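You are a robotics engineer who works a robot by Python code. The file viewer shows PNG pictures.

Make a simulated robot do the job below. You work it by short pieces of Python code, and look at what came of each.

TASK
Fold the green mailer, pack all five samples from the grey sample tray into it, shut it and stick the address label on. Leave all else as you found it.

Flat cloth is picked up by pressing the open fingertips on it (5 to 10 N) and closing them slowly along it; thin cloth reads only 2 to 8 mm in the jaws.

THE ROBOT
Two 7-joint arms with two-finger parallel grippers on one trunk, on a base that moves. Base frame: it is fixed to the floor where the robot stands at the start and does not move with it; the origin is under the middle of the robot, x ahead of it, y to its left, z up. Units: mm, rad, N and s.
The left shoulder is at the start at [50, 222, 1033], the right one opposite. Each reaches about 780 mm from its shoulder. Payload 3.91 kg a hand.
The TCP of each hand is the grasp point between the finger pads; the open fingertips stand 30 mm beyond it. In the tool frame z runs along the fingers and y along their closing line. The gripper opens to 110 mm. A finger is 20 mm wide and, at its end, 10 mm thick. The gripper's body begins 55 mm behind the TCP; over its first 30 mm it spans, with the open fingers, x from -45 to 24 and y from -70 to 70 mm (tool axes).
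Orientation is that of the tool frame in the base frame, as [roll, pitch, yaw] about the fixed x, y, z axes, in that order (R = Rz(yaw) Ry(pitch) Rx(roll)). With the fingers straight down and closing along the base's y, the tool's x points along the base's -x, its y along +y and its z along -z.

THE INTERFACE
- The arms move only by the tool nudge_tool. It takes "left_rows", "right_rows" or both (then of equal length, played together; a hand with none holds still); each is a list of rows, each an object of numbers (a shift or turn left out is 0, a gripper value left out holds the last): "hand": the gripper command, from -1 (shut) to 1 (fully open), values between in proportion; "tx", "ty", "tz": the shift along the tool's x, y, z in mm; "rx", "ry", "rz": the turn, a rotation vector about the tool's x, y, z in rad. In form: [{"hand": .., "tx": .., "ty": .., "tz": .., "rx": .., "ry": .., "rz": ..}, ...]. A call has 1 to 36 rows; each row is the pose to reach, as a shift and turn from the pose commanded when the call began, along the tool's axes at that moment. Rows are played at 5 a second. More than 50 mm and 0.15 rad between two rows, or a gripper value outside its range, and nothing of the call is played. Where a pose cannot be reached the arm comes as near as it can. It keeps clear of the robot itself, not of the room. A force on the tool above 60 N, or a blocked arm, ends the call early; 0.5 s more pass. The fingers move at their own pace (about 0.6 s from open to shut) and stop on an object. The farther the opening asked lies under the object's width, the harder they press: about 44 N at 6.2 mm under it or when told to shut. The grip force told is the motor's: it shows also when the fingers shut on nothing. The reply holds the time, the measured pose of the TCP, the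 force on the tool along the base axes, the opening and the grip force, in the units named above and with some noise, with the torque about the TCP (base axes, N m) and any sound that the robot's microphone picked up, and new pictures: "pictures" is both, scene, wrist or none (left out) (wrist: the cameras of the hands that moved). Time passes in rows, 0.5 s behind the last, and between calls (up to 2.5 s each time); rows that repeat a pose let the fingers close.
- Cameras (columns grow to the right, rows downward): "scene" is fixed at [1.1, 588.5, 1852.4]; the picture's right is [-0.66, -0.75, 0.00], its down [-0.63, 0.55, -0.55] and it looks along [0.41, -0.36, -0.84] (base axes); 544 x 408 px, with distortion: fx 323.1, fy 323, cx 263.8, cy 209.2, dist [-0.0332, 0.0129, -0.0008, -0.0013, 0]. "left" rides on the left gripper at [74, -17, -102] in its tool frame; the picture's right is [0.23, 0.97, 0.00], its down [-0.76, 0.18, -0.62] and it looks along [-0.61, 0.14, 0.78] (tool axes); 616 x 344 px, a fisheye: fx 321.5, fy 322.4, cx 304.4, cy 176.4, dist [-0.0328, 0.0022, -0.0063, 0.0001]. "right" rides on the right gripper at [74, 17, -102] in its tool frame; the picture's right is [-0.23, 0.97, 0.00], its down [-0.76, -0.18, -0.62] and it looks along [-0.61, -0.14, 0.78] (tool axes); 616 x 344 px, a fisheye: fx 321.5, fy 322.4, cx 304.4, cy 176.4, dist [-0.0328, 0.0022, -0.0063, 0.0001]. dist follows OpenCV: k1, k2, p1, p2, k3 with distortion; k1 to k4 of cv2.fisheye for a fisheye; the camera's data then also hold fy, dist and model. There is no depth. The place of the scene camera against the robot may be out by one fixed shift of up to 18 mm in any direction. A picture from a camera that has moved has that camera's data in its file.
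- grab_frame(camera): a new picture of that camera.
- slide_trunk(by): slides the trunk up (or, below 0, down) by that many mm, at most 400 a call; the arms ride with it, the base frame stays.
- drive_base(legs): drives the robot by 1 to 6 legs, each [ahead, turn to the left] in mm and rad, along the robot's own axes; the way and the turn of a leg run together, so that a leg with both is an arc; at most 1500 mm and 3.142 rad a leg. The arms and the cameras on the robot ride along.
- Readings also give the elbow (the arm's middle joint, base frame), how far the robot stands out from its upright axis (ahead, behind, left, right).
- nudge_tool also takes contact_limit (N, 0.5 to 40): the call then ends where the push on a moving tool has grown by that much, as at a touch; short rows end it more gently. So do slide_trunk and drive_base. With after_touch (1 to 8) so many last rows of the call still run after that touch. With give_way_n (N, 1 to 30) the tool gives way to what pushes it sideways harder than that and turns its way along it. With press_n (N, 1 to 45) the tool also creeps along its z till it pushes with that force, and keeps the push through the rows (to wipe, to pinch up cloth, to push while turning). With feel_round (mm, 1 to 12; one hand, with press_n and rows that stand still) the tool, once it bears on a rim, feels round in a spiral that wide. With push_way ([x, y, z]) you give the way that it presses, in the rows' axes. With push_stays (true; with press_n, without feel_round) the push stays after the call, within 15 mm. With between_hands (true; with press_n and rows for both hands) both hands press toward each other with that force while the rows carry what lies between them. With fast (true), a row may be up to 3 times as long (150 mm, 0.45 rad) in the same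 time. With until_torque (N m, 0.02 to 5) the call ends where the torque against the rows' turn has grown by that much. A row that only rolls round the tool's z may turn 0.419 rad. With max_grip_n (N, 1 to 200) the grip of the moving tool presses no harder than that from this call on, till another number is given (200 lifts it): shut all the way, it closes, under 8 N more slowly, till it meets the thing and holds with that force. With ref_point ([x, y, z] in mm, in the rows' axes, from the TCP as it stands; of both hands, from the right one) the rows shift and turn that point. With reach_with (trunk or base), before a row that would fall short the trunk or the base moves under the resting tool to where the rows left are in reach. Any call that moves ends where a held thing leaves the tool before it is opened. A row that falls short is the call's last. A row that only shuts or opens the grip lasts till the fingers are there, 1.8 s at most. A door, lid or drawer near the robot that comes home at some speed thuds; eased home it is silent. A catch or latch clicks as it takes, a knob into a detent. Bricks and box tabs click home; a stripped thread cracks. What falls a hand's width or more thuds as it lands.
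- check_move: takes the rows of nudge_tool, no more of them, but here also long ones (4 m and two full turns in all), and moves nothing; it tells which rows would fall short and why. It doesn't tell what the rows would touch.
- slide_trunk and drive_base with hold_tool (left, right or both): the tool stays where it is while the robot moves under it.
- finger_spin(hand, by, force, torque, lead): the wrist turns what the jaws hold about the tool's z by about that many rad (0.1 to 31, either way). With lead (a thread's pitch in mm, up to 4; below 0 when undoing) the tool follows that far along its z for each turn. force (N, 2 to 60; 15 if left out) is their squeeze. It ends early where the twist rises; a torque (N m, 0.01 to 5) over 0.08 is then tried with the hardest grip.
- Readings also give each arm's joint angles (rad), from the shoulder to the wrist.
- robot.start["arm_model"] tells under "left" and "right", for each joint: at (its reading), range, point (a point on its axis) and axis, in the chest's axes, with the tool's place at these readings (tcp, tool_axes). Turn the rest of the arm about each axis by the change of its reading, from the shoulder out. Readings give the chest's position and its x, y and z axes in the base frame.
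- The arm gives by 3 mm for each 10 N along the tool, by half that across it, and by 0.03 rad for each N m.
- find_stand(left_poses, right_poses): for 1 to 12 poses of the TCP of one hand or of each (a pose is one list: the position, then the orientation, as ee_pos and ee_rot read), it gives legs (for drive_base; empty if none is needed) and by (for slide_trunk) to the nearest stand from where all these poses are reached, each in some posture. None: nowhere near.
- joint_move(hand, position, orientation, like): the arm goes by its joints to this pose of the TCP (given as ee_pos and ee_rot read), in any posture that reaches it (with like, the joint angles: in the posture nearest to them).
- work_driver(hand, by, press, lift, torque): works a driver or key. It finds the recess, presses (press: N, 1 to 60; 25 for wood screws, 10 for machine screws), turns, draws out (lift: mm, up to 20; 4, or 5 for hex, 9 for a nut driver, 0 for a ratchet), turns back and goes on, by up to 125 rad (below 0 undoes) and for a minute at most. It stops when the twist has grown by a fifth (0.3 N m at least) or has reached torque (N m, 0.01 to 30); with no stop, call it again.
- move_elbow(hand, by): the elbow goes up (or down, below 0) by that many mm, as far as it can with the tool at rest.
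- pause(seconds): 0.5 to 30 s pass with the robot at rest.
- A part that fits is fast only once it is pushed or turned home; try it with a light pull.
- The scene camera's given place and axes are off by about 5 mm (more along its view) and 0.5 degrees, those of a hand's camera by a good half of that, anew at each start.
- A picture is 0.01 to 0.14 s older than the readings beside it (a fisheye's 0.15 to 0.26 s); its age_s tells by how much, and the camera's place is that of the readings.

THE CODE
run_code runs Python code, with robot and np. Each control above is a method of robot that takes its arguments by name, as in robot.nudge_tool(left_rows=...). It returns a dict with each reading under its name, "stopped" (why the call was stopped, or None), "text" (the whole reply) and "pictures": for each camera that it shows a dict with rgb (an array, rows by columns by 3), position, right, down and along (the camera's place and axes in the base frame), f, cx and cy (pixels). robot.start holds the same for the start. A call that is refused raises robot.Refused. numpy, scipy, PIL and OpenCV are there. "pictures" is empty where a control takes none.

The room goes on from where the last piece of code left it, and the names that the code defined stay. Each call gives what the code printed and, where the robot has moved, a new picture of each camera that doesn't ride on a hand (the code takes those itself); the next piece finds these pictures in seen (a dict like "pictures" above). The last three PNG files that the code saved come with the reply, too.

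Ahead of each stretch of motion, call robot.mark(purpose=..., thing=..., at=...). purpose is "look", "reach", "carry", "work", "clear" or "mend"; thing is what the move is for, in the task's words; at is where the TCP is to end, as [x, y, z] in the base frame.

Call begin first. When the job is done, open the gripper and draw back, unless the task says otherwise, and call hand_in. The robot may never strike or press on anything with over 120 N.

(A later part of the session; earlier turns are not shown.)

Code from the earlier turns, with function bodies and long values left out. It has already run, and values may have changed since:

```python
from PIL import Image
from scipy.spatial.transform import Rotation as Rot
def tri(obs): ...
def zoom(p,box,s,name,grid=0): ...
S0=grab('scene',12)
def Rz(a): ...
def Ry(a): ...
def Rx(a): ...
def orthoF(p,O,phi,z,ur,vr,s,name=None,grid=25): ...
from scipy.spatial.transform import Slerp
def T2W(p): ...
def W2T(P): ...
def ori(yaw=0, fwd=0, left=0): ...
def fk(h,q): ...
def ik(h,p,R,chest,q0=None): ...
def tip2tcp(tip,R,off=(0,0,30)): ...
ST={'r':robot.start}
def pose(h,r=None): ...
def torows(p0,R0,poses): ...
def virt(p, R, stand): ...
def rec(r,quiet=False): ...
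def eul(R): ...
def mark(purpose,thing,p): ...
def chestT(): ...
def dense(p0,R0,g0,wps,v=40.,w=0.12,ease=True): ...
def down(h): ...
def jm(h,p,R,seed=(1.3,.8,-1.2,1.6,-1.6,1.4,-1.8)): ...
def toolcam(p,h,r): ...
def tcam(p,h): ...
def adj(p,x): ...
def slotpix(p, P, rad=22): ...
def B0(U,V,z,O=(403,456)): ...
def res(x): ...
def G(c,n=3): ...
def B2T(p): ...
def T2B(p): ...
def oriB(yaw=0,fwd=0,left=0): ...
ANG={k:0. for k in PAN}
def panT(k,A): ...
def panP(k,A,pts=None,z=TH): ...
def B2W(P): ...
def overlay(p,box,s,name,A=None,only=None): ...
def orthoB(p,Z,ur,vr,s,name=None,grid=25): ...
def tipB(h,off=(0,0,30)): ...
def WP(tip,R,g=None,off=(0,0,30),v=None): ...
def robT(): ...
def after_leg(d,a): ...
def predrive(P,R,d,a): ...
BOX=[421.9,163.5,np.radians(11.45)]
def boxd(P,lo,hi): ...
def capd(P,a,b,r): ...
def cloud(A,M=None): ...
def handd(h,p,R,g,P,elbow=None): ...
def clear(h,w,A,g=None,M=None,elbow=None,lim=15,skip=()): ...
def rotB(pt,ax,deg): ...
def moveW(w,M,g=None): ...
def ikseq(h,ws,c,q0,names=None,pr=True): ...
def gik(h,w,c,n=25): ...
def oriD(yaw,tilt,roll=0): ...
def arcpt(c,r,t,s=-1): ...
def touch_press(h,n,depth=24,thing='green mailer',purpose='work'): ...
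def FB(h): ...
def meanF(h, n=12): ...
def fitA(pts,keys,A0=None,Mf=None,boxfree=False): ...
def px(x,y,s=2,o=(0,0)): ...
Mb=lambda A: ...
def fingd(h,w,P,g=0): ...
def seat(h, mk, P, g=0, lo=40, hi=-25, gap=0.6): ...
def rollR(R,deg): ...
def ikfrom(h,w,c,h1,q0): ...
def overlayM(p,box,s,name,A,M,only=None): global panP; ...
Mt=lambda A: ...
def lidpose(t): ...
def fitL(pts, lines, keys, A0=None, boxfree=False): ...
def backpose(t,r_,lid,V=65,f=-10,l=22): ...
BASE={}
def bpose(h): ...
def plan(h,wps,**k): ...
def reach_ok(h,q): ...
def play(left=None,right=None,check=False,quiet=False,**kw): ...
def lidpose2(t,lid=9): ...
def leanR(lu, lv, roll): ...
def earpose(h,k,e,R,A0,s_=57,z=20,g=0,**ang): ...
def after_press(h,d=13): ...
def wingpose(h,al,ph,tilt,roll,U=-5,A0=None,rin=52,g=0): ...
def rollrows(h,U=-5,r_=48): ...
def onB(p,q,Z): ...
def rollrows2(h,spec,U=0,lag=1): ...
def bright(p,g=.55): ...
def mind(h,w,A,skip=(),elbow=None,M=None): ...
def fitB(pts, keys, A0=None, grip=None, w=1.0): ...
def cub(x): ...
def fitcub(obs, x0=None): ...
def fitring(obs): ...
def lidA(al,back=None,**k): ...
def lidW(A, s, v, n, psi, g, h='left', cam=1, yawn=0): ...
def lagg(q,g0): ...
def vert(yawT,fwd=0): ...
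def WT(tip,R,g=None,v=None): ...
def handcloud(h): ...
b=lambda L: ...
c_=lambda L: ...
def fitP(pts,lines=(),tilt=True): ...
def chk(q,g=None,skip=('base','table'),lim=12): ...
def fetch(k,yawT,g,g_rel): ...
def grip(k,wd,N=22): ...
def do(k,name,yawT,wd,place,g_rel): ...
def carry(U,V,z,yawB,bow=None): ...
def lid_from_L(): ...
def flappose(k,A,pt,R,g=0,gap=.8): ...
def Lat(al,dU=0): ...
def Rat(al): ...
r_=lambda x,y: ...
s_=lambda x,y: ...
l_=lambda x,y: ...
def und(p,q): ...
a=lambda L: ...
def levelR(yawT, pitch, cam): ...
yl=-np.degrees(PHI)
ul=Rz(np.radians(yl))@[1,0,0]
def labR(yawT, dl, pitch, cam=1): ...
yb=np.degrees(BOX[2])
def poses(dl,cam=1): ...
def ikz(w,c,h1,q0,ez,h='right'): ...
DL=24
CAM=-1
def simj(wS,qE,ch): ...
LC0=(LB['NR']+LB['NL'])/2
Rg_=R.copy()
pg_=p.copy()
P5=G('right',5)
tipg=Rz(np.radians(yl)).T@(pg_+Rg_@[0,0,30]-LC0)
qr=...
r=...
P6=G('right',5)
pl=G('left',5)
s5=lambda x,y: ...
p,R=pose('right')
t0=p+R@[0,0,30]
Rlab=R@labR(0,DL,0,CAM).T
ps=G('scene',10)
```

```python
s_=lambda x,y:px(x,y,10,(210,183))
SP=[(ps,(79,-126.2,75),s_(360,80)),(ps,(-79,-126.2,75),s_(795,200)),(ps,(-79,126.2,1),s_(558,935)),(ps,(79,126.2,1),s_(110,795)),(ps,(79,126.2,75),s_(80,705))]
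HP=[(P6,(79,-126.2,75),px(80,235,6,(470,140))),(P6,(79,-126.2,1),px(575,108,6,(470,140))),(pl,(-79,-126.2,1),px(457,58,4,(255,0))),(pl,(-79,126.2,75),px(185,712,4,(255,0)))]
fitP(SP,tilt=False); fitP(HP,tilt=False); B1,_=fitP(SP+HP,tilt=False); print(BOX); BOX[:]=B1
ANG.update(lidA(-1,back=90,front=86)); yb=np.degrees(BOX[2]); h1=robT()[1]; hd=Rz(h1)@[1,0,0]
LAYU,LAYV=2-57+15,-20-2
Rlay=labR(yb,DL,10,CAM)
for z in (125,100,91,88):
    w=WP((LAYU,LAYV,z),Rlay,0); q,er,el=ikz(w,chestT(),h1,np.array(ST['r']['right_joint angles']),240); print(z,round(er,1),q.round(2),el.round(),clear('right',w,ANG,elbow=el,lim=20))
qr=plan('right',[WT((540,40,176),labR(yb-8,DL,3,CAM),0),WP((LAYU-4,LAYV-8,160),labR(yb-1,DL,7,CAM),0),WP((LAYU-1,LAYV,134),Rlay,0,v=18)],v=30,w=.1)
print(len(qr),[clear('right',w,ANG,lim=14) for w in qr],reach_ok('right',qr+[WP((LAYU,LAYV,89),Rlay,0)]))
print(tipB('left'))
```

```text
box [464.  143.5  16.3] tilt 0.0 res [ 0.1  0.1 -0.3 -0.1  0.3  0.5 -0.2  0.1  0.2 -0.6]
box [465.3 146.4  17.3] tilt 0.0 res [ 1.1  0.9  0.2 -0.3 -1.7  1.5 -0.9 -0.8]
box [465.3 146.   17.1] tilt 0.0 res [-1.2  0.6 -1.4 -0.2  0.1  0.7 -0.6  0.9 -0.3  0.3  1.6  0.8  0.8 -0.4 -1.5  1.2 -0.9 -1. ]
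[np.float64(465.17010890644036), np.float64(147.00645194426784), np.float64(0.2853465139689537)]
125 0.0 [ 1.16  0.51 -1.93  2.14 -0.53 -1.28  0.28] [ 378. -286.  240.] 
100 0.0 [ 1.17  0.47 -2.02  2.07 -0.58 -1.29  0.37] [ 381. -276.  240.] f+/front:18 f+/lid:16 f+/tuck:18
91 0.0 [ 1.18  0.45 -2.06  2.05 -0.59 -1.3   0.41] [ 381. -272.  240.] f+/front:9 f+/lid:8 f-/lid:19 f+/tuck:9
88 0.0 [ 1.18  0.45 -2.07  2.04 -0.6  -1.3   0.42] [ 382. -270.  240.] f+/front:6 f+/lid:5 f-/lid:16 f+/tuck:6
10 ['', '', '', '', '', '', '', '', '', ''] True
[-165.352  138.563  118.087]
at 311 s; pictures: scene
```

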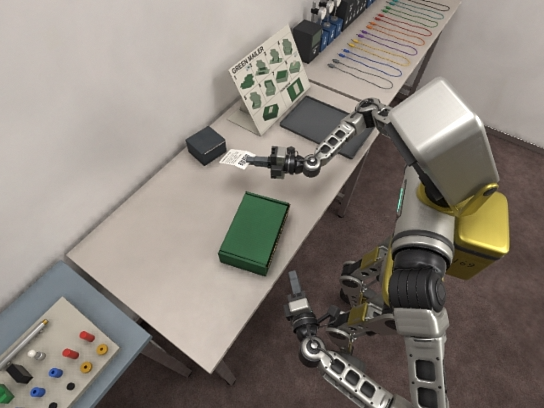

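```python
BOX[:]=[465.,145.5,np.radians(16.8)]; yb=16.8; Rlay=labR(yb,DL,8,CAM)
# far end: 86 mm ahead of the fingertips and 38 mm below them at this pitch
UF=59.; LAYV=-21.5
qr=plan('right',[WT((545,45,176),labR(yb-8,DL,3,CAM),0),WP((UF-86-2,LAYV-8,158),labR(yb-1,DL,6,CAM),0),WP((UF-86,LAYV,126),Rlay,0,v=16)],v=28,w=.1)
pL,RL=pose('left'); Rrd=leanR(0,-12,15); sl=Slerp([0,1],Rot.from_matrix([RL,Rrd]))
ql=plan('left',[WP((-120,135,135),sl(.3).as_matrix(),12),WP((-30,110,135),sl(.75).as_matrix(),0),WP((36,72,112),Rrd,0)],v=30,w=.135)
n=max(len(ql),len(qr)); print(len(ql),len(qr))
def hc(h,w,g=0):
    p,R=w[0],w[1]; cy=-17 if h=='left' else 17; P=[]
    for lo,hi in (((-11,-g/2-16,-55),(11,g/2+16,30)),((-45,-70,-85),(24,70,-55)),((-45,-60,-190),(40,60,-85)),((50,cy-22,-145),(100,cy+22,-92))):
        P+=[np.array(np.meshgrid(*[np.linspace(a,b,8) for a,b in zip(lo,hi)])).reshape(3,-1).T]
    return np.vstack(P)@R.T+p
print([round(min(handd('left',a_[0],a_[1],10,hc('right',qr[min(i,len(qr)-1)])).values())) for i,a_ in enumerate(ql)],[clear('left',w,ANG,lim=14) for w in ql])
wpress=WP((44,-20,74),leanR(0,0,15),0); print('press vs right',min(handd('left',wpress[0],wpress[1],0,hc('right',WP((UF-98,LAYV,89),Rlay,0))).values()))
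if reach_ok('right',qr) and reach_ok('left',ql+[wpress,WP((-46,-20,74),leanR(0,0,15),0)]):
    mark('carry','address label',WP((UF-98,LAYV,89),Rlay)[0]); play(left=ql,right=qr); print(tipB('right'),tipB('left'))
    P7=G('right',4); zoom(bright(P7,.8),(0,0,616,344),2,'b.png',50); ps=G('scene',6); zoom(bright(ps,.8),(200,170,320,290),8,'a.png',10)
    pl=G('left',4); zoom(bright(pl,.8),(0,0,616,344),2,'c.png',50)
```

```text
11 10
[299, 274, 245, 209, 174, 151, 124, 108, 96, 90, 87] ['', '', '', '', '', '', '', '', '', '', '']
press vs right 58.04031238809004
t 314.0 stopped: None
  left tip [479.3 224.  113.5] z [ 0.06 -0.2  -0.98] F [0.  0.6 0.1] gap 0.0 31.7 q [ 1.13  0.48 -0.96  1.43 -1.88  1.72 -2.05]
  right tip [444.6 116.7 127.1] z [ 0.75  0.65 -0.13] F [-0.  -1.  -0.5] gap 0.2 43.9 q [ 0.91  0.55 -1.67  2.09 -0.6  -1.13  0.08]
  > left joints allow a turn about the tool's z of: [0.873, -5.236]
  > right joints allow a turn about the tool's z of: [3.665, -4.014]
  > stops so far: 1, the hardest at 62 N
[-27.89  -21.647 127.111] [ 36.423  71.048 113.476]
at 314 s; pictures: scene, b.png, a.png, c.png
```

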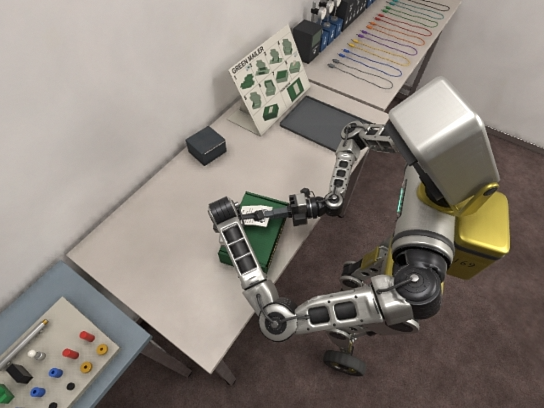

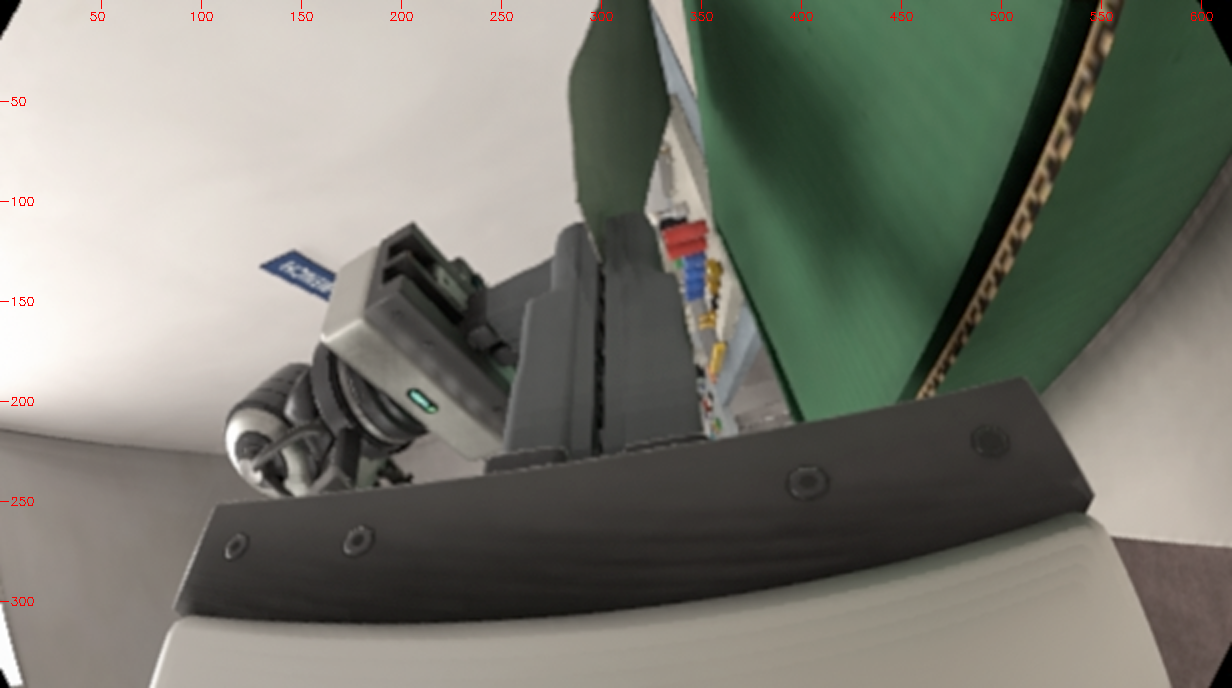

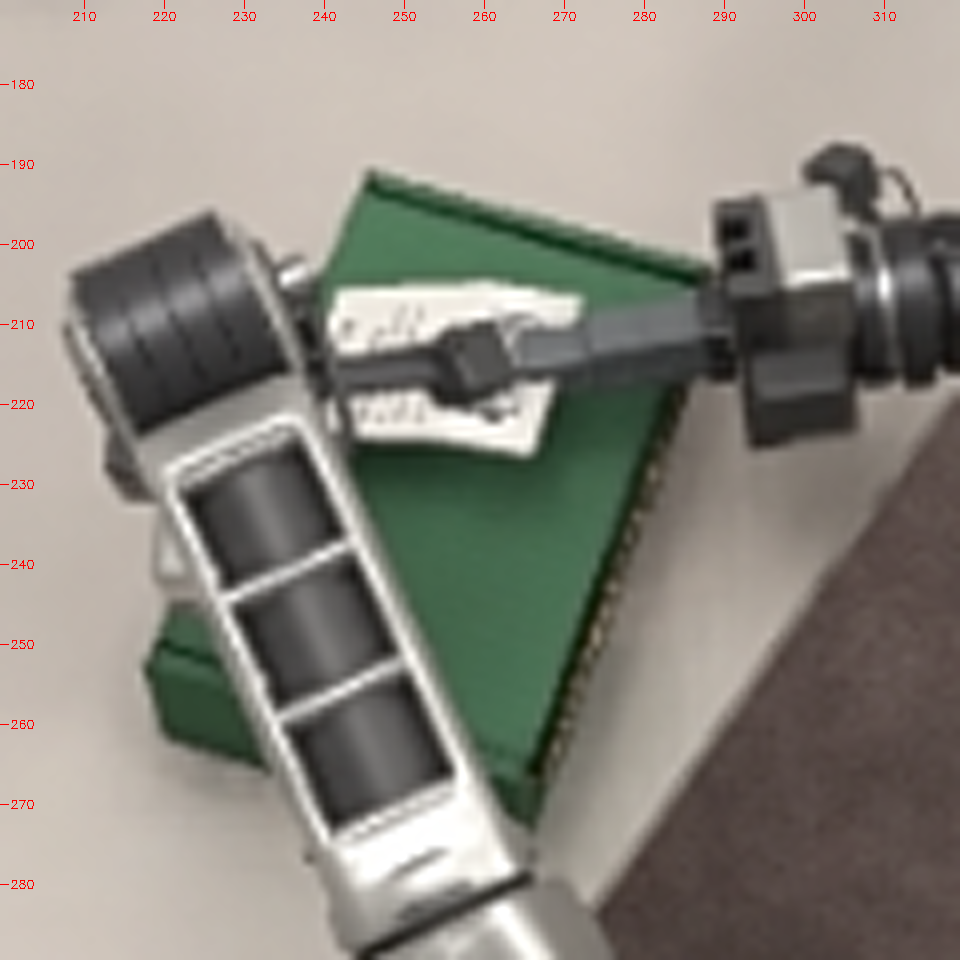

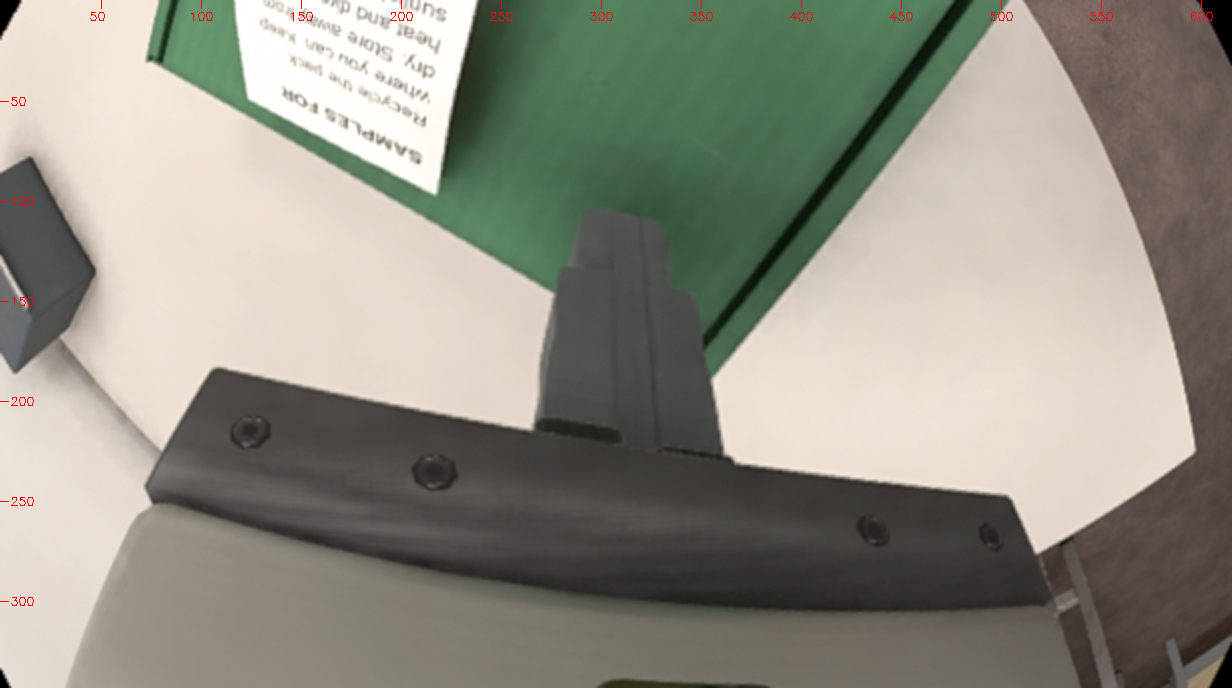

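```python
s8=lambda x,y:px(x,y,8,(200,170))
for nm,obs in (('FL',[(pl,px(437,194)),(P7,px(672,108))]),('FR',[(pl,px(247,98)),(ps,s8(333,289))]),('NR',[(ps,s8(585,297)),(P7,px(576,200))])):
    X,e=tri(obs); print(nm,T2B(W2T(X)).round(1),e)
print('far edge at 90',onB(pl,[px(437,194),px(247,98)],90).round(1))
print('back edge',onB(pl,[px(160,65),px(350,173),px(545,289)],75.5).round(1))
print('left wall outer',onB(pl,[px(715,378),px(1005,5)],75.5).round(1),'right',onB(pl,[px(146,60)],75.5).round(1))
print('NL scene',onB(ps,[s8(533,457),s8(585,297)],129).round(1))
```

```text
FL [60.  21.1 90.6] [array([-0.3,  0.1]), array([0.2, 0.2])]
FR [ 66.9 -59.3  83.3] [array([0.5, 0.3]), array([ 0.1, -0.1])]
NR [-43.5 -58.3 129.6] [array([-0., -0.]), array([0.2, 0.1])]
far edge at 90 [[ 60.2  21.1  90. ]
 [ 62.9 -54.8  90. ]]
back edge [[  76.7 -116.8   75.5]
 [  77.5  -14.6   75.5]
 [  78.9   62.2   75.5]]
left wall outer [[ 75.3 124.8  75.5]
 [-73.9 125.4  75.5]] right [[  77.7 -126.6   75.5]]
NL scene [[-46.1  18.4 129. ]
 [-43.4 -58.6 129. ]]
at 314 s; pictures: none, as the robot has not moved
```

```python
Rlay=labR(yb-2.2,DL,8,CAM)
qr=plan('right',[WP((-30.5,-21.3,119),Rlay,0),WP((-30.8,-21.3,112),Rlay,0),WP((-35,-21.3,103),Rlay,0),WP((-38,-21.3,95),Rlay,0),WP((-39.8,-21.3,89.5),Rlay,0)],v=6,w=.05)
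Rp=leanR(0,0,8); pL,RL=pose('left')
ql=[(pL,RL,0)]*2+plan('left',[WP((42,25,110),leanR(0,-5,11),0),WP((46,-17,98),Rp,0,v=18),WP((46,-20,86),Rp,0,v=10)],v=24,w=.1)
print(len(qr),len(ql))
if reach_ok('right',qr) and reach_ok('left',ql):
    mark('carry','address label',qr[-1][0]); play(left=ql,right=qr,quiet=True); print(tipB('right'),tipB('left'),FB('right'),FB('left'))
    pl=G('left',4); zoom(bright(pl,.8),(0,0,616,344),2,'c.png',50); P8=G('right',4); zoom(bright(P8,.8),(150,0,480,240),4,'b.png',50)
```

```text
8 9
[-38.324 -20.936  89.483] [ 46.066 -19.596  84.2  ] [ 0.613  0.452 -0.4  ] [ 0.107 -0.411  0.7  ]
at 316 s; pictures: scene, c.png, b.png
```

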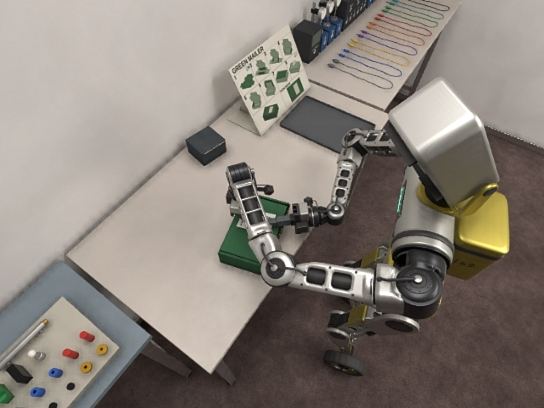

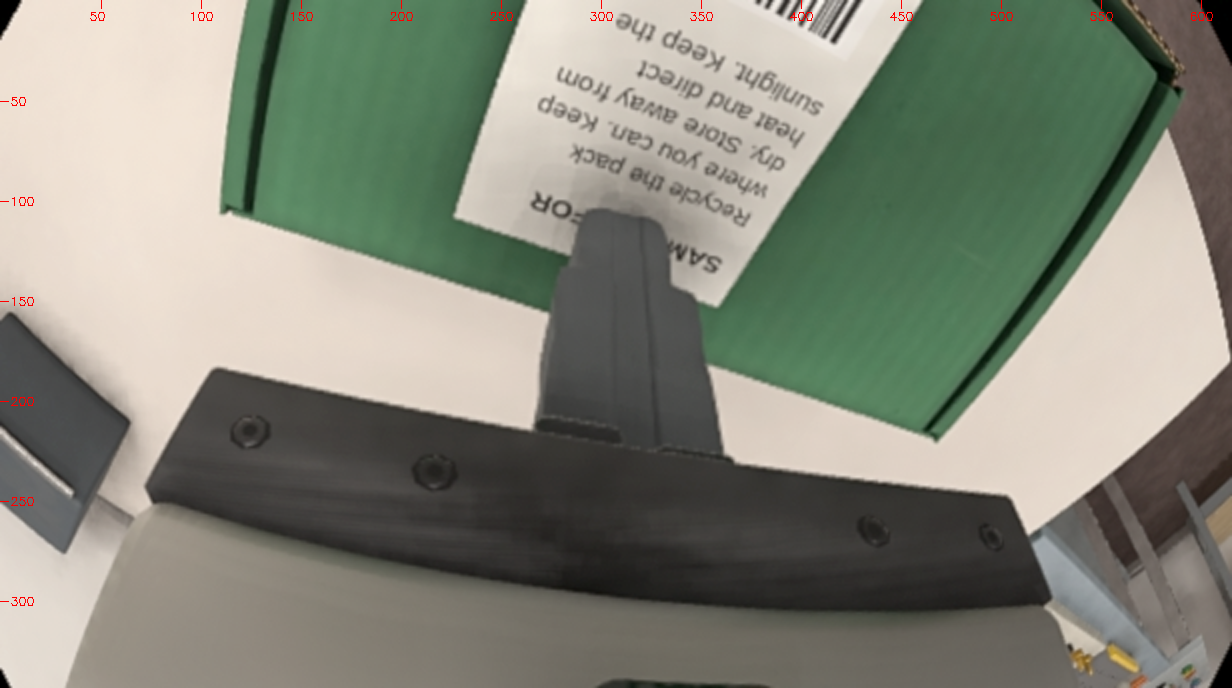

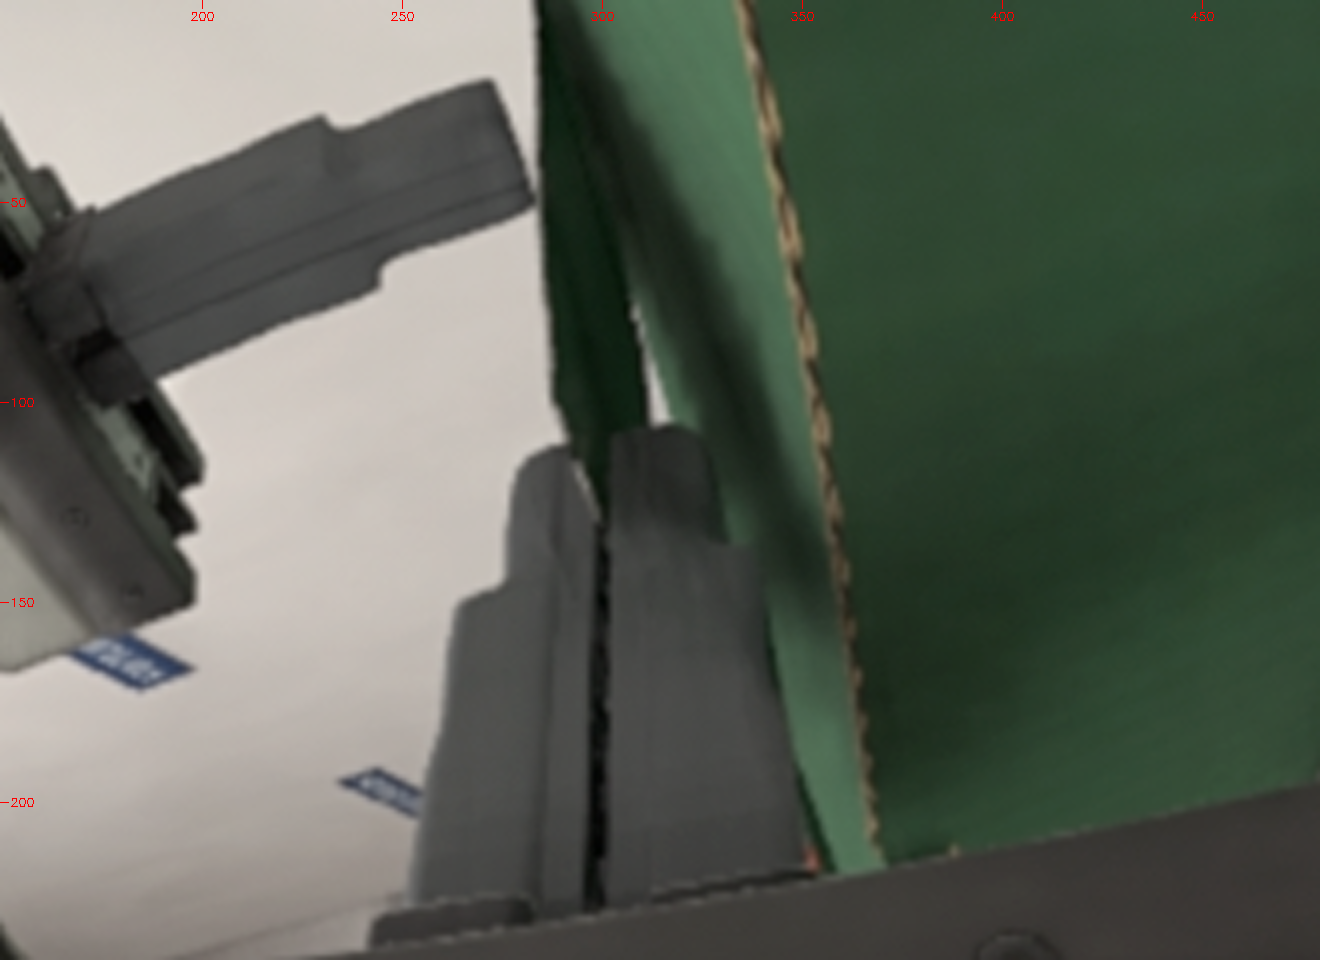

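```python
E=onB(pl,[px(454,216),px(719,307)],76); Bk=onB(pl,[px(220,212),px(937,440)],75.5); print(E.round(1),Bk.round(1))
gapb=Bk[:,0].mean()-E[:,0].mean(); offv=E[:,1].mean()-Bk[:,1].mean()
ang=np.degrees(np.arctan2(E[0,0]-E[1,0],E[1,1]-E[0,1])-np.arctan2(Bk[0,0]-Bk[1,0],Bk[1,1]-Bk[0,1])); print(gapb,offv,ang)
if 14<gapb<27 and -26<offv<-13 and abs(ang)<3:
    p,R=pose('left'); ql=[(p-[0,0,d],R,0) for d in (2,4,6,8,9.5,11,12.5,14)]
    mark('work','address label',ql[-3][0]); play(left=ql,contact_limit=7); print(tipB('left'),FB('left'),FB('right'))
```

```text
[[ 54.6 -59.4  76. ]
 [ 55.8  14.1  76. ]] [[  74.  -126.3   75.5]
 [  76.3  116.3   75.5]]
19.950519240180782 -17.692664944553176 -0.37838726280195834
t 318.2 stopped: stopped in row 8 (left hand): the force on the tool changed by as much as was asked; the commanded pose now lies on the row's line, as far along as the tool got
  left tip [514.6 140.6  77.5] z [-0.  0. -1.] F [-0.6 -0.2  0.2] gap 0.0 31.9 q [ 1.24  0.12 -1.18  1.09 -2.03  1.72 -2.08]
  right tip [434.4 114.7  89.7] z [ 0.77  0.62 -0.13] F [-0.4  0.9  0.6] gap 0.2 43.8 q [ 0.83  0.51 -1.71  2.02 -0.72 -1.18  0.15]
  > left joints allow a turn about the tool's z of: [0.873, -5.411]
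  > stops so far: 1, the hardest at 62 N
  > stopped in row 8 (left hand): the force on the tool changed by as much as was asked; the commanded pose now lies on the row's line, as far along as the tool got
[ 46.12  -19.004  77.5  ] [-0.583 -0.005  0.2  ] [-0.112  0.994  0.6  ]
at 318 s; pictures: scene
```

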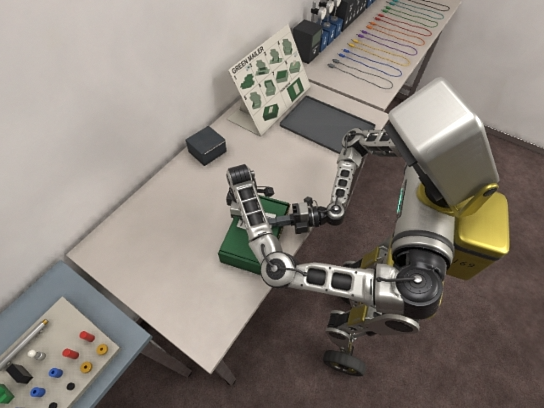

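```python
p,R=pose('left'); mark('work','address label',p)
play(left=[(p,R,0)]*2,press_n=8,push_way=down('left'),push_stays=True)
pR,RR=pose('right'); BASE.pop('right',None)
qr=[(pR,RR,7),(pR+[0,0,1],RR,9)]+dense(pR+[0,0,1],RR,9,[(pR+[0,0,2]-RR[:,2]*22,RR,9,9),(pR+[0,0,8]-RR[:,2]*60,RR,14,18),WP((-112,-118,128),labR(yb+4,DL,12,CAM),40)],v=28,w=.1)
print(len(qr),[clear('right',w,ANG,lim=5) for w in qr])
if reach_ok('right',qr):
    mark('clear','address label',qr[-1][0]); play(right=qr); print(tipB('left'),FB('left'))
    pl=G('left',4); zoom(bright(pl,.8),(0,0,616,344),2,'c.png',50); P9=G('right',4); zoom(bright(P9,.8),(0,0,616,344),2,'b.png',50)
```

```text
t 318.8 stopped: None
  left tip [514.7 140.6  77.3] z [-0. -0. -1.] F [-3.5 -0.5  8.6] gap 0.0 32.6 q [ 1.24  0.12 -1.18  1.09 -2.03  1.71 -2.09]
  right tip [434.4 114.8  89.7] z [ 0.77  0.62 -0.13] F [ 1.4  1.2 -0.3] gap 0.2 44.3 q [ 0.83  0.51 -1.71  2.02 -0.72 -1.17  0.15]
  > left joints allow a turn about the tool's z of: [0.873, -5.411]
  > stops so far: 1, the hardest at 62 N
11 ['f+/front:3 f+/lid:2 f+/tuck:3', 'f+/front:3 f+/lid:2 f+/tuck:3', 'f+/front:3 f+/lid:2 f+/tuck:3', 'f+/front:3 f+/lid:4 f+/tuck:3', 'f+/front:4', '', '', '', '', '', '']
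t 321.8 stopped: None
  left tip [514.8 140.6  77.2] z [-0. -0. -1.] F [-2.5 -0.7  7. ] gap 0.0 31.6 q [ 1.24  0.12 -1.18  1.09 -2.03  1.71 -2.09]
  right tip [391.6  -0.1 127.8] z [ 0.69  0.7  -0.19] F [ 0.7  0.  -0.3] gap 40.3 0.0 q [ 0.86  1.02 -1.79  2.45 -0.78 -1.    0.19]
  > right joints allow a turn about the tool's z of: [5.061, -3.491]
  > stops so far: 1, the hardest at 62 N
[ 46.215 -19.114  77.2  ] [-2.642  0.044  7.   ]
at 322 s; pictures: scene, c.png, b.png
```

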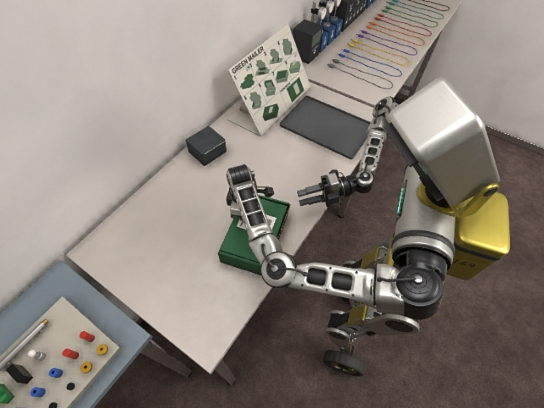

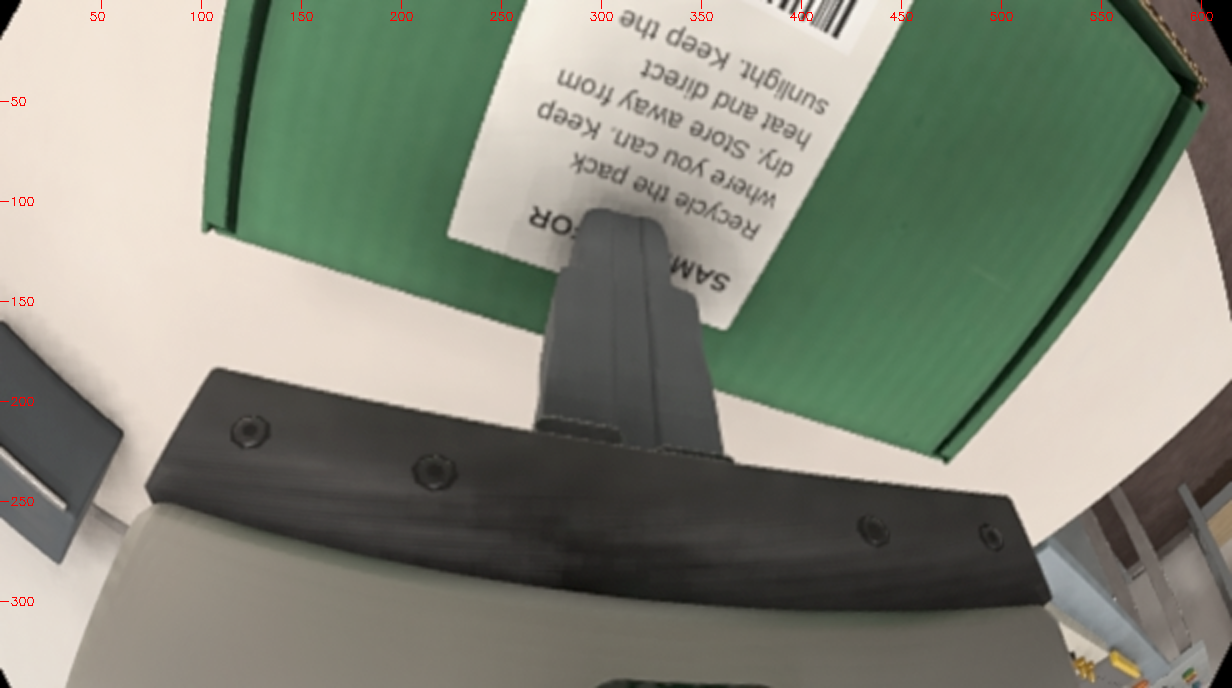

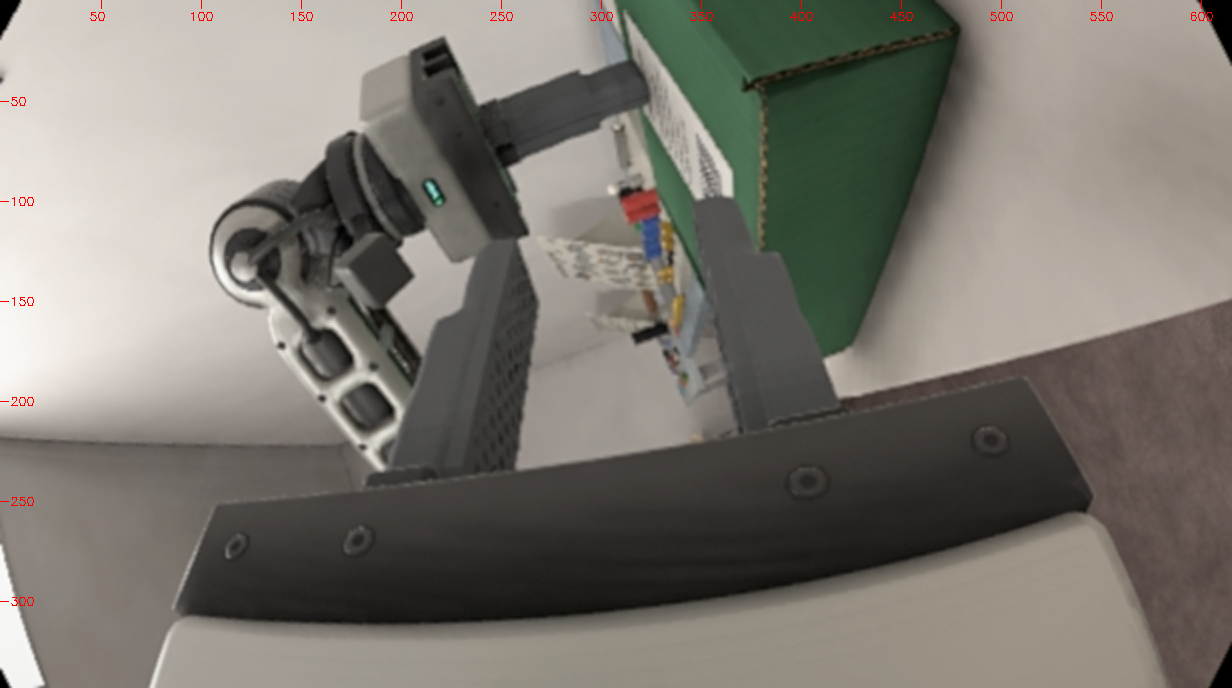

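```python
after_press('left',3.5); Rp=leanR(0,0,4); sf=lambda U:77.4+(U-46)*3.4/93
ql=[WP((46,-19,83),leanR(0,0,8),0)]; up=46
for i,U in enumerate((24,2,-20,-42)):
    if i: ql.append(WP((up-1,-19,sf(up)+5),Rp,28))
    ql+=[WP((U+2,-19,sf(U)+6),Rp,28),WP((U,-19,sf(U)+1),Rp,28),WP((U,-19,sf(U)-4.5),Rp,28),WP((U,-19,sf(U)-4.5),Rp,28),WP((U,-19,sf(U)-4.5),Rp,28)]; up=U
print(len(ql),min(min(handd('left',w[0],w[1],28,hc('right',pose('right'),40)).values()) for w in ql))
if reach_ok('left',ql):
    mark('work','address label',ql[-1][0]); play(left=ql); print(tipB('left'),FB('left'))
    pl=G('left',4); zoom(bright(pl,.8),(0,0,616,344),2,'c.png',50); P9=G('right',4); zoom(bright(P9,.8),(250,0,500,200),4,'b.png',50)
```

```text
24 50.24514359650649
t 326.7 stopped: None
  left tip [431.6 115.   74.6] z [ 0.01  0.   -1.  ] F [-3.3  1.4 11.9] gap 28.0 0.0 q [ 1.17  0.27 -1.25  1.57 -1.97  1.76 -1.83]
  right tip [391.8  -0.  127.7] z [ 0.69  0.7  -0.19] F [-0.2 -1.2  0.1] gap 40.3 0.1 q [ 0.86  1.02 -1.79  2.45 -0.78 -1.    0.19]
  > left joints allow a turn about the tool's z of: [1.222, -4.887]
  > stops so far: 1, the hardest at 62 N
[-40.782 -19.586  74.603] [-2.714  2.29  11.9  ]
at 327 s; pictures: scene, c.png, b.png
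```

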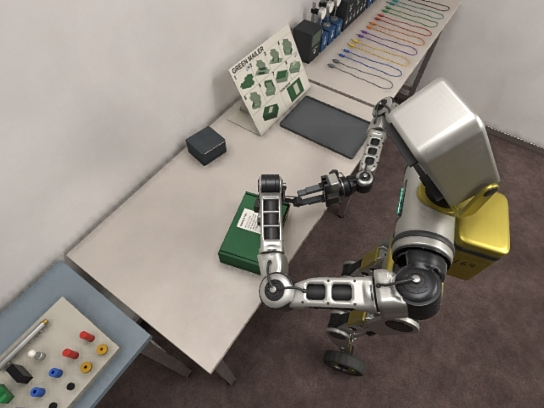

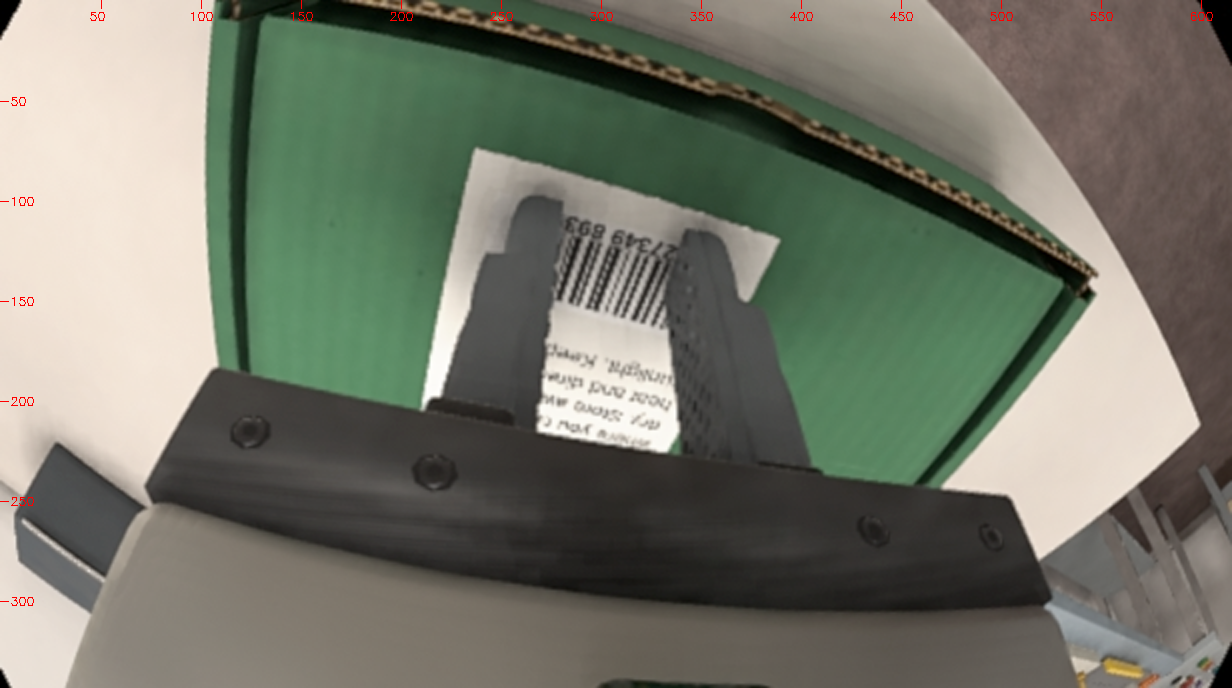

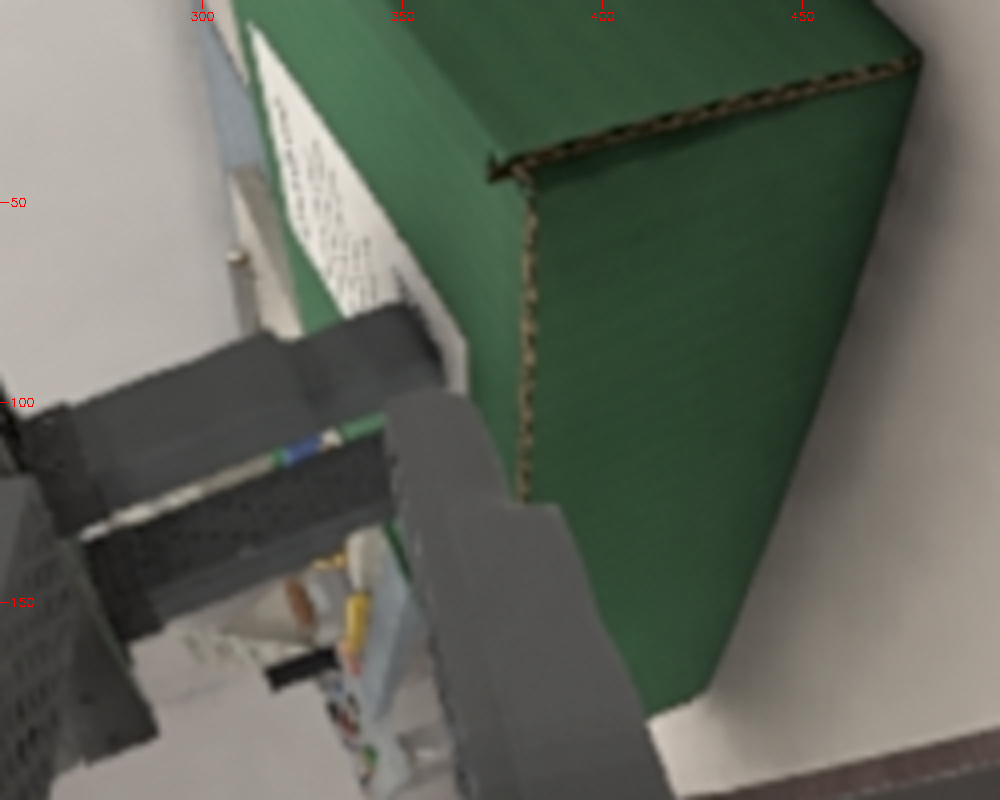

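```python
c=tipB('left')
ql=plan('left',[WP((c[0],c[1],88),Rp,30,v=14),WP((-58,20,150),leanR(0,-3,6),70),WP((-95,120,205),leanR(0,-6,8),100)],v=34,w=.1)
qr=plan('right',[WP((-108,-200,180),labR(yb+4,DL,16,CAM),100)],v=20,w=.1)
print(len(ql),len(qr))
if reach_ok('left',ql) and reach_ok('right',qr):
    mark('clear','green mailer',ql[-1][0]); play(left=ql,right=qr)
    ps=G('scene',10); zoom(bright(ps,.8),(175,50,385,295),4,'a.png')
    pl=G('left',5); zoom(bright(pl,.8),(0,0,616,344),2,'b.png'); pr=G('right',5); zoom(bright(pr,.8),(0,0,616,344),2,'c.png')
```

```text
9 6
right hand would fall short: row 3, 4, 5, 6 (row 3: joint 4 at its end (1 is at the shoulder); short by 16.0 mm and 0.017 rad; the last pose is in reach with the trunk moved by -300.0 mm; with reach_with the robot looks for a place from which the rows are in reach)
at 327 s; pictures: scene
```

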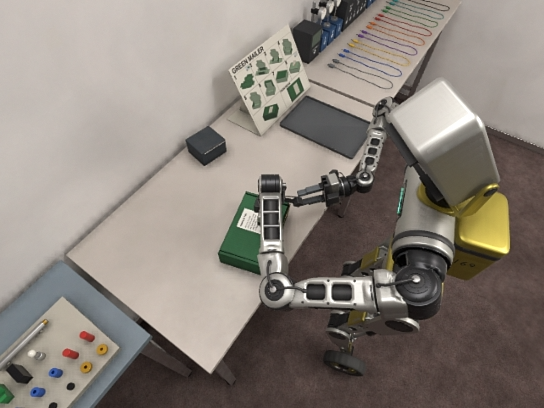

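```python
qr=plan('right',[WP((-55,-215,185),labR(yb+4,DL,16,CAM),100)],v=22,w=.1)
print([clear('right',w,ANG,lim=20) for w in qr])
if reach_ok('left',ql) and reach_ok('right',qr):
    mark('clear','green mailer',ql[-1][0]); play(left=ql,right=qr)
    ps=G('scene',10); zoom(bright(ps,.8),(175,50,385,295),4,'a.png')
    pl=G('left',5); zoom(bright(pl,.8),(0,0,616,344),2,'b.png'); pr=G('right',5); zoom(bright(pr,.8),(0,0,616,344),2,'c.png')
```

```text
['', '', '', '', '', '', '']
t 329.1 stopped: None
  left tip [338.2 233.1 203.8] z [ 0.03 -0.1  -0.99] F [ 0.9 -0.1  0.1] gap 99.7 0.0 q [ 1.47  0.86 -1.2   2.04 -1.46  1.76 -1.77]
  right tip [475.3 -75.7 185.2] z [ 0.67  0.7  -0.25] F [-0.7  0.4  0.2] gap 100.2 0.0 q [ 1.17  1.42 -1.66  2.42 -0.38 -0.49  0.22]
  > left joints allow a turn about the tool's z of: [1.222, -4.712]
  > right joints allow a turn about the tool's z of: [5.061, -3.491]
  > stops so far: 1, the hardest at 62 N
at 329 s; pictures: scene, a.png, b.png, c.png
```

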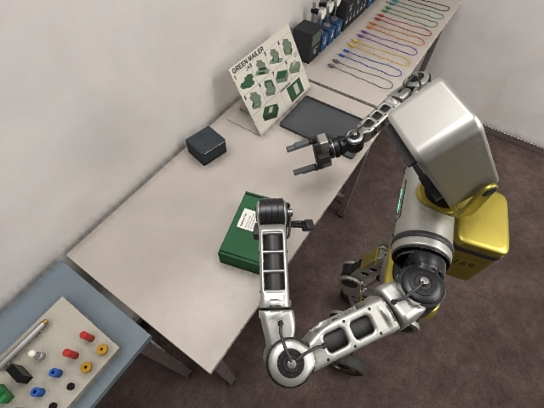

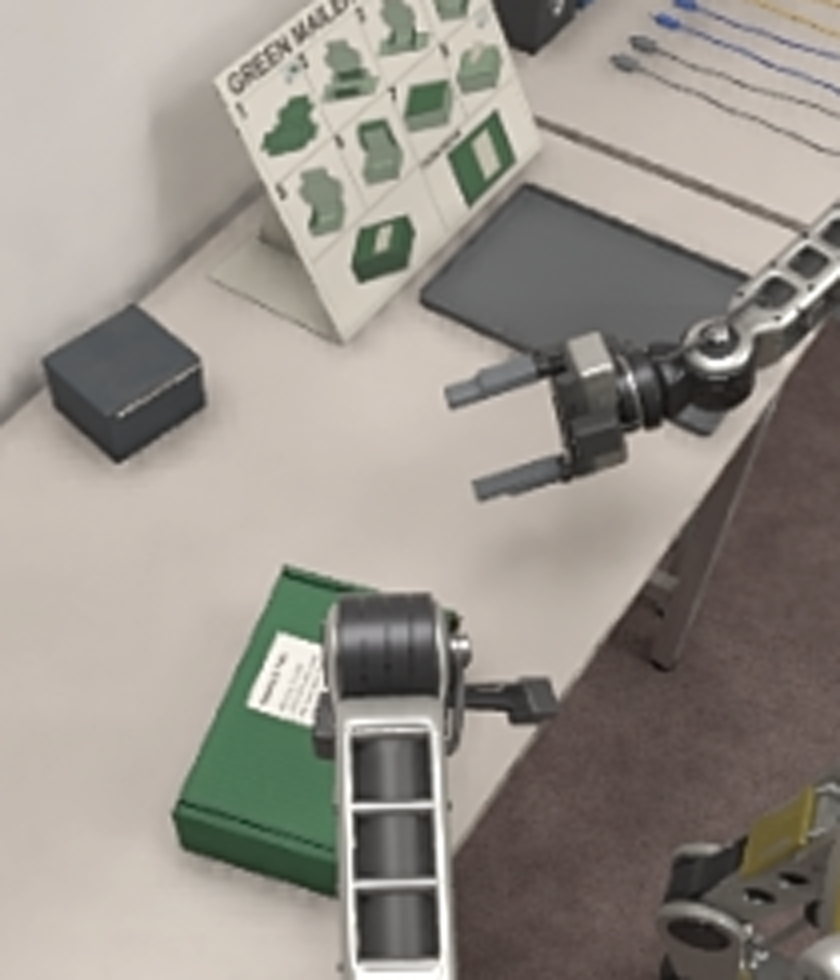

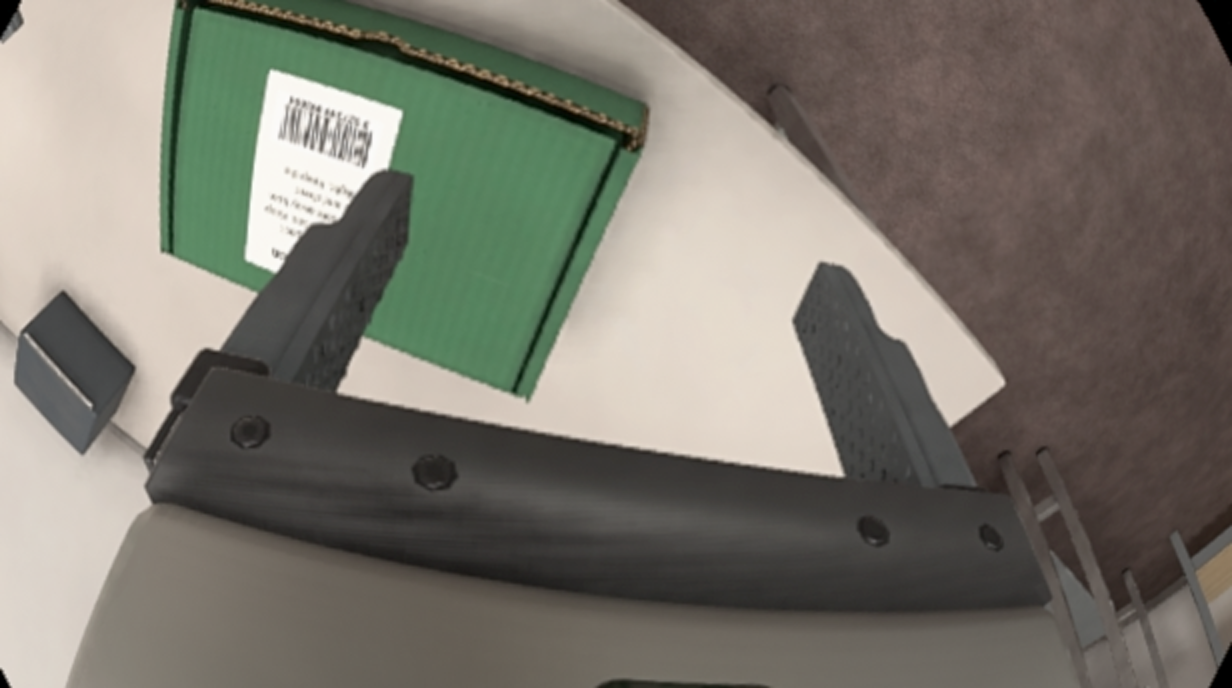

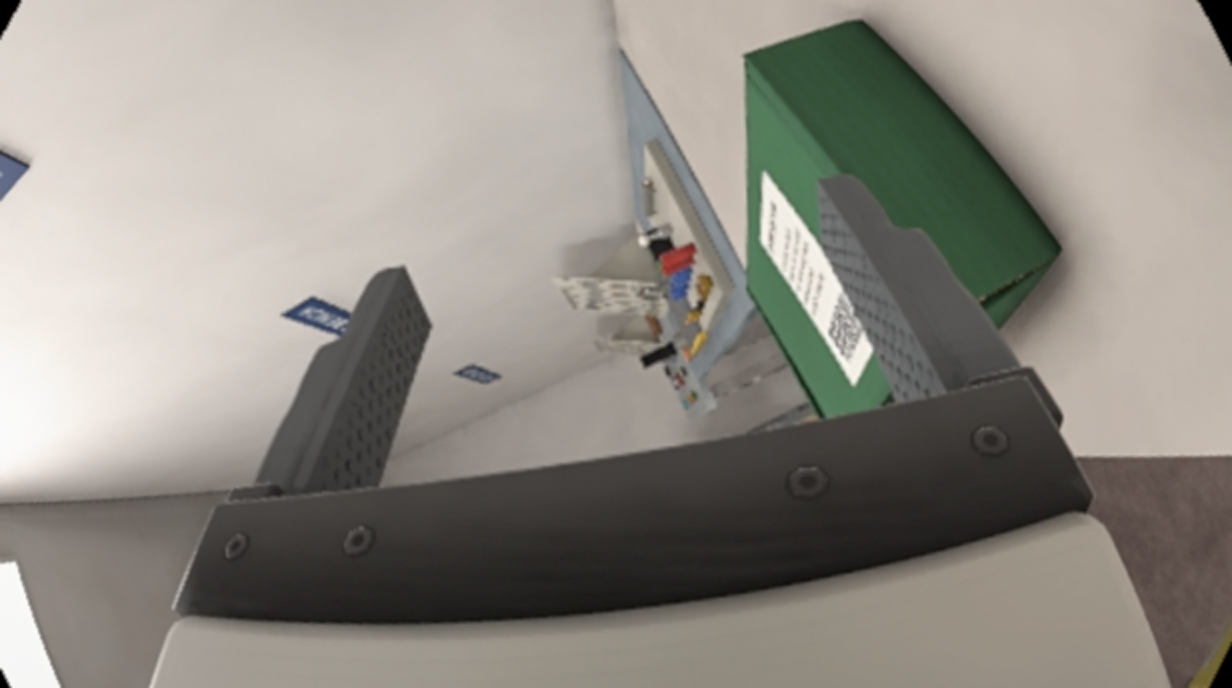

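```python
pl0=pl; rec(robot.pause(seconds=4),True)
pl=G('left',5); pr=G('right',5); ps=G('scene',10)
print('change in left view',np.abs(pl['rgb'].astype(float)-pl0['rgb'])[0:200,80:330].mean().round(2))
for nm,a_,b_ in (('label FR',(246,260),(764,171)),('label NL',(402,110),(856,386))):
    X,e=tri([(pl,px(*a_)),(pr,px(*b_))]); print(nm,T2B(W2T(X)).round(1),e)
print('label',onB(pl,[px(271,70),px(402,110),px(246,260)],75).round(1).tolist())
print('lid front corners',onB(pl,[px(194,8),px(618,141)],74).round(1).tolist(),'front wall top',onB(pl,[px(300,20),px(520,89),px(640,132)],74).round(1).tolist(),'side wall end',onB(pl,[px(641,149)],75.5).round(1))
a_=zoom(S0,(175,40,400,190),3,'a.png'); b_=zoom(ps,(175,40,400,190),3,'a.png'); Image.fromarray(np.hstack([a_,b_])).save('a.png')
zoom(bright(pl,.8),(70,0,335,210),4,'b.png')
```

```text
change in left view 6.2
label FR [ 58.7 -57.5  75.7] [array([-0.2,  0.3]), array([0.3, 0.1])]
label NL [-54.4  18.6  71.7] [array([-0.1,  0.1]), array([0.1, 0.1])]
label [[-56.1, -53.9, 75.0], [-55.9, 19.7, 75.0], [58.9, -57.8, 75.0]]
lid front corners [[-78.1, -111.6, 74.0], [-76.4, 115.7, 74.0]] front wall top [[-83.9, -43.3, 74.0], [-82.8, 68.4, 74.0], [-84.0, 122.8, 74.0]] side wall end [[-77.5 126.   75.5]]
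at 333 s; pictures: scene, a.png, b.png
```

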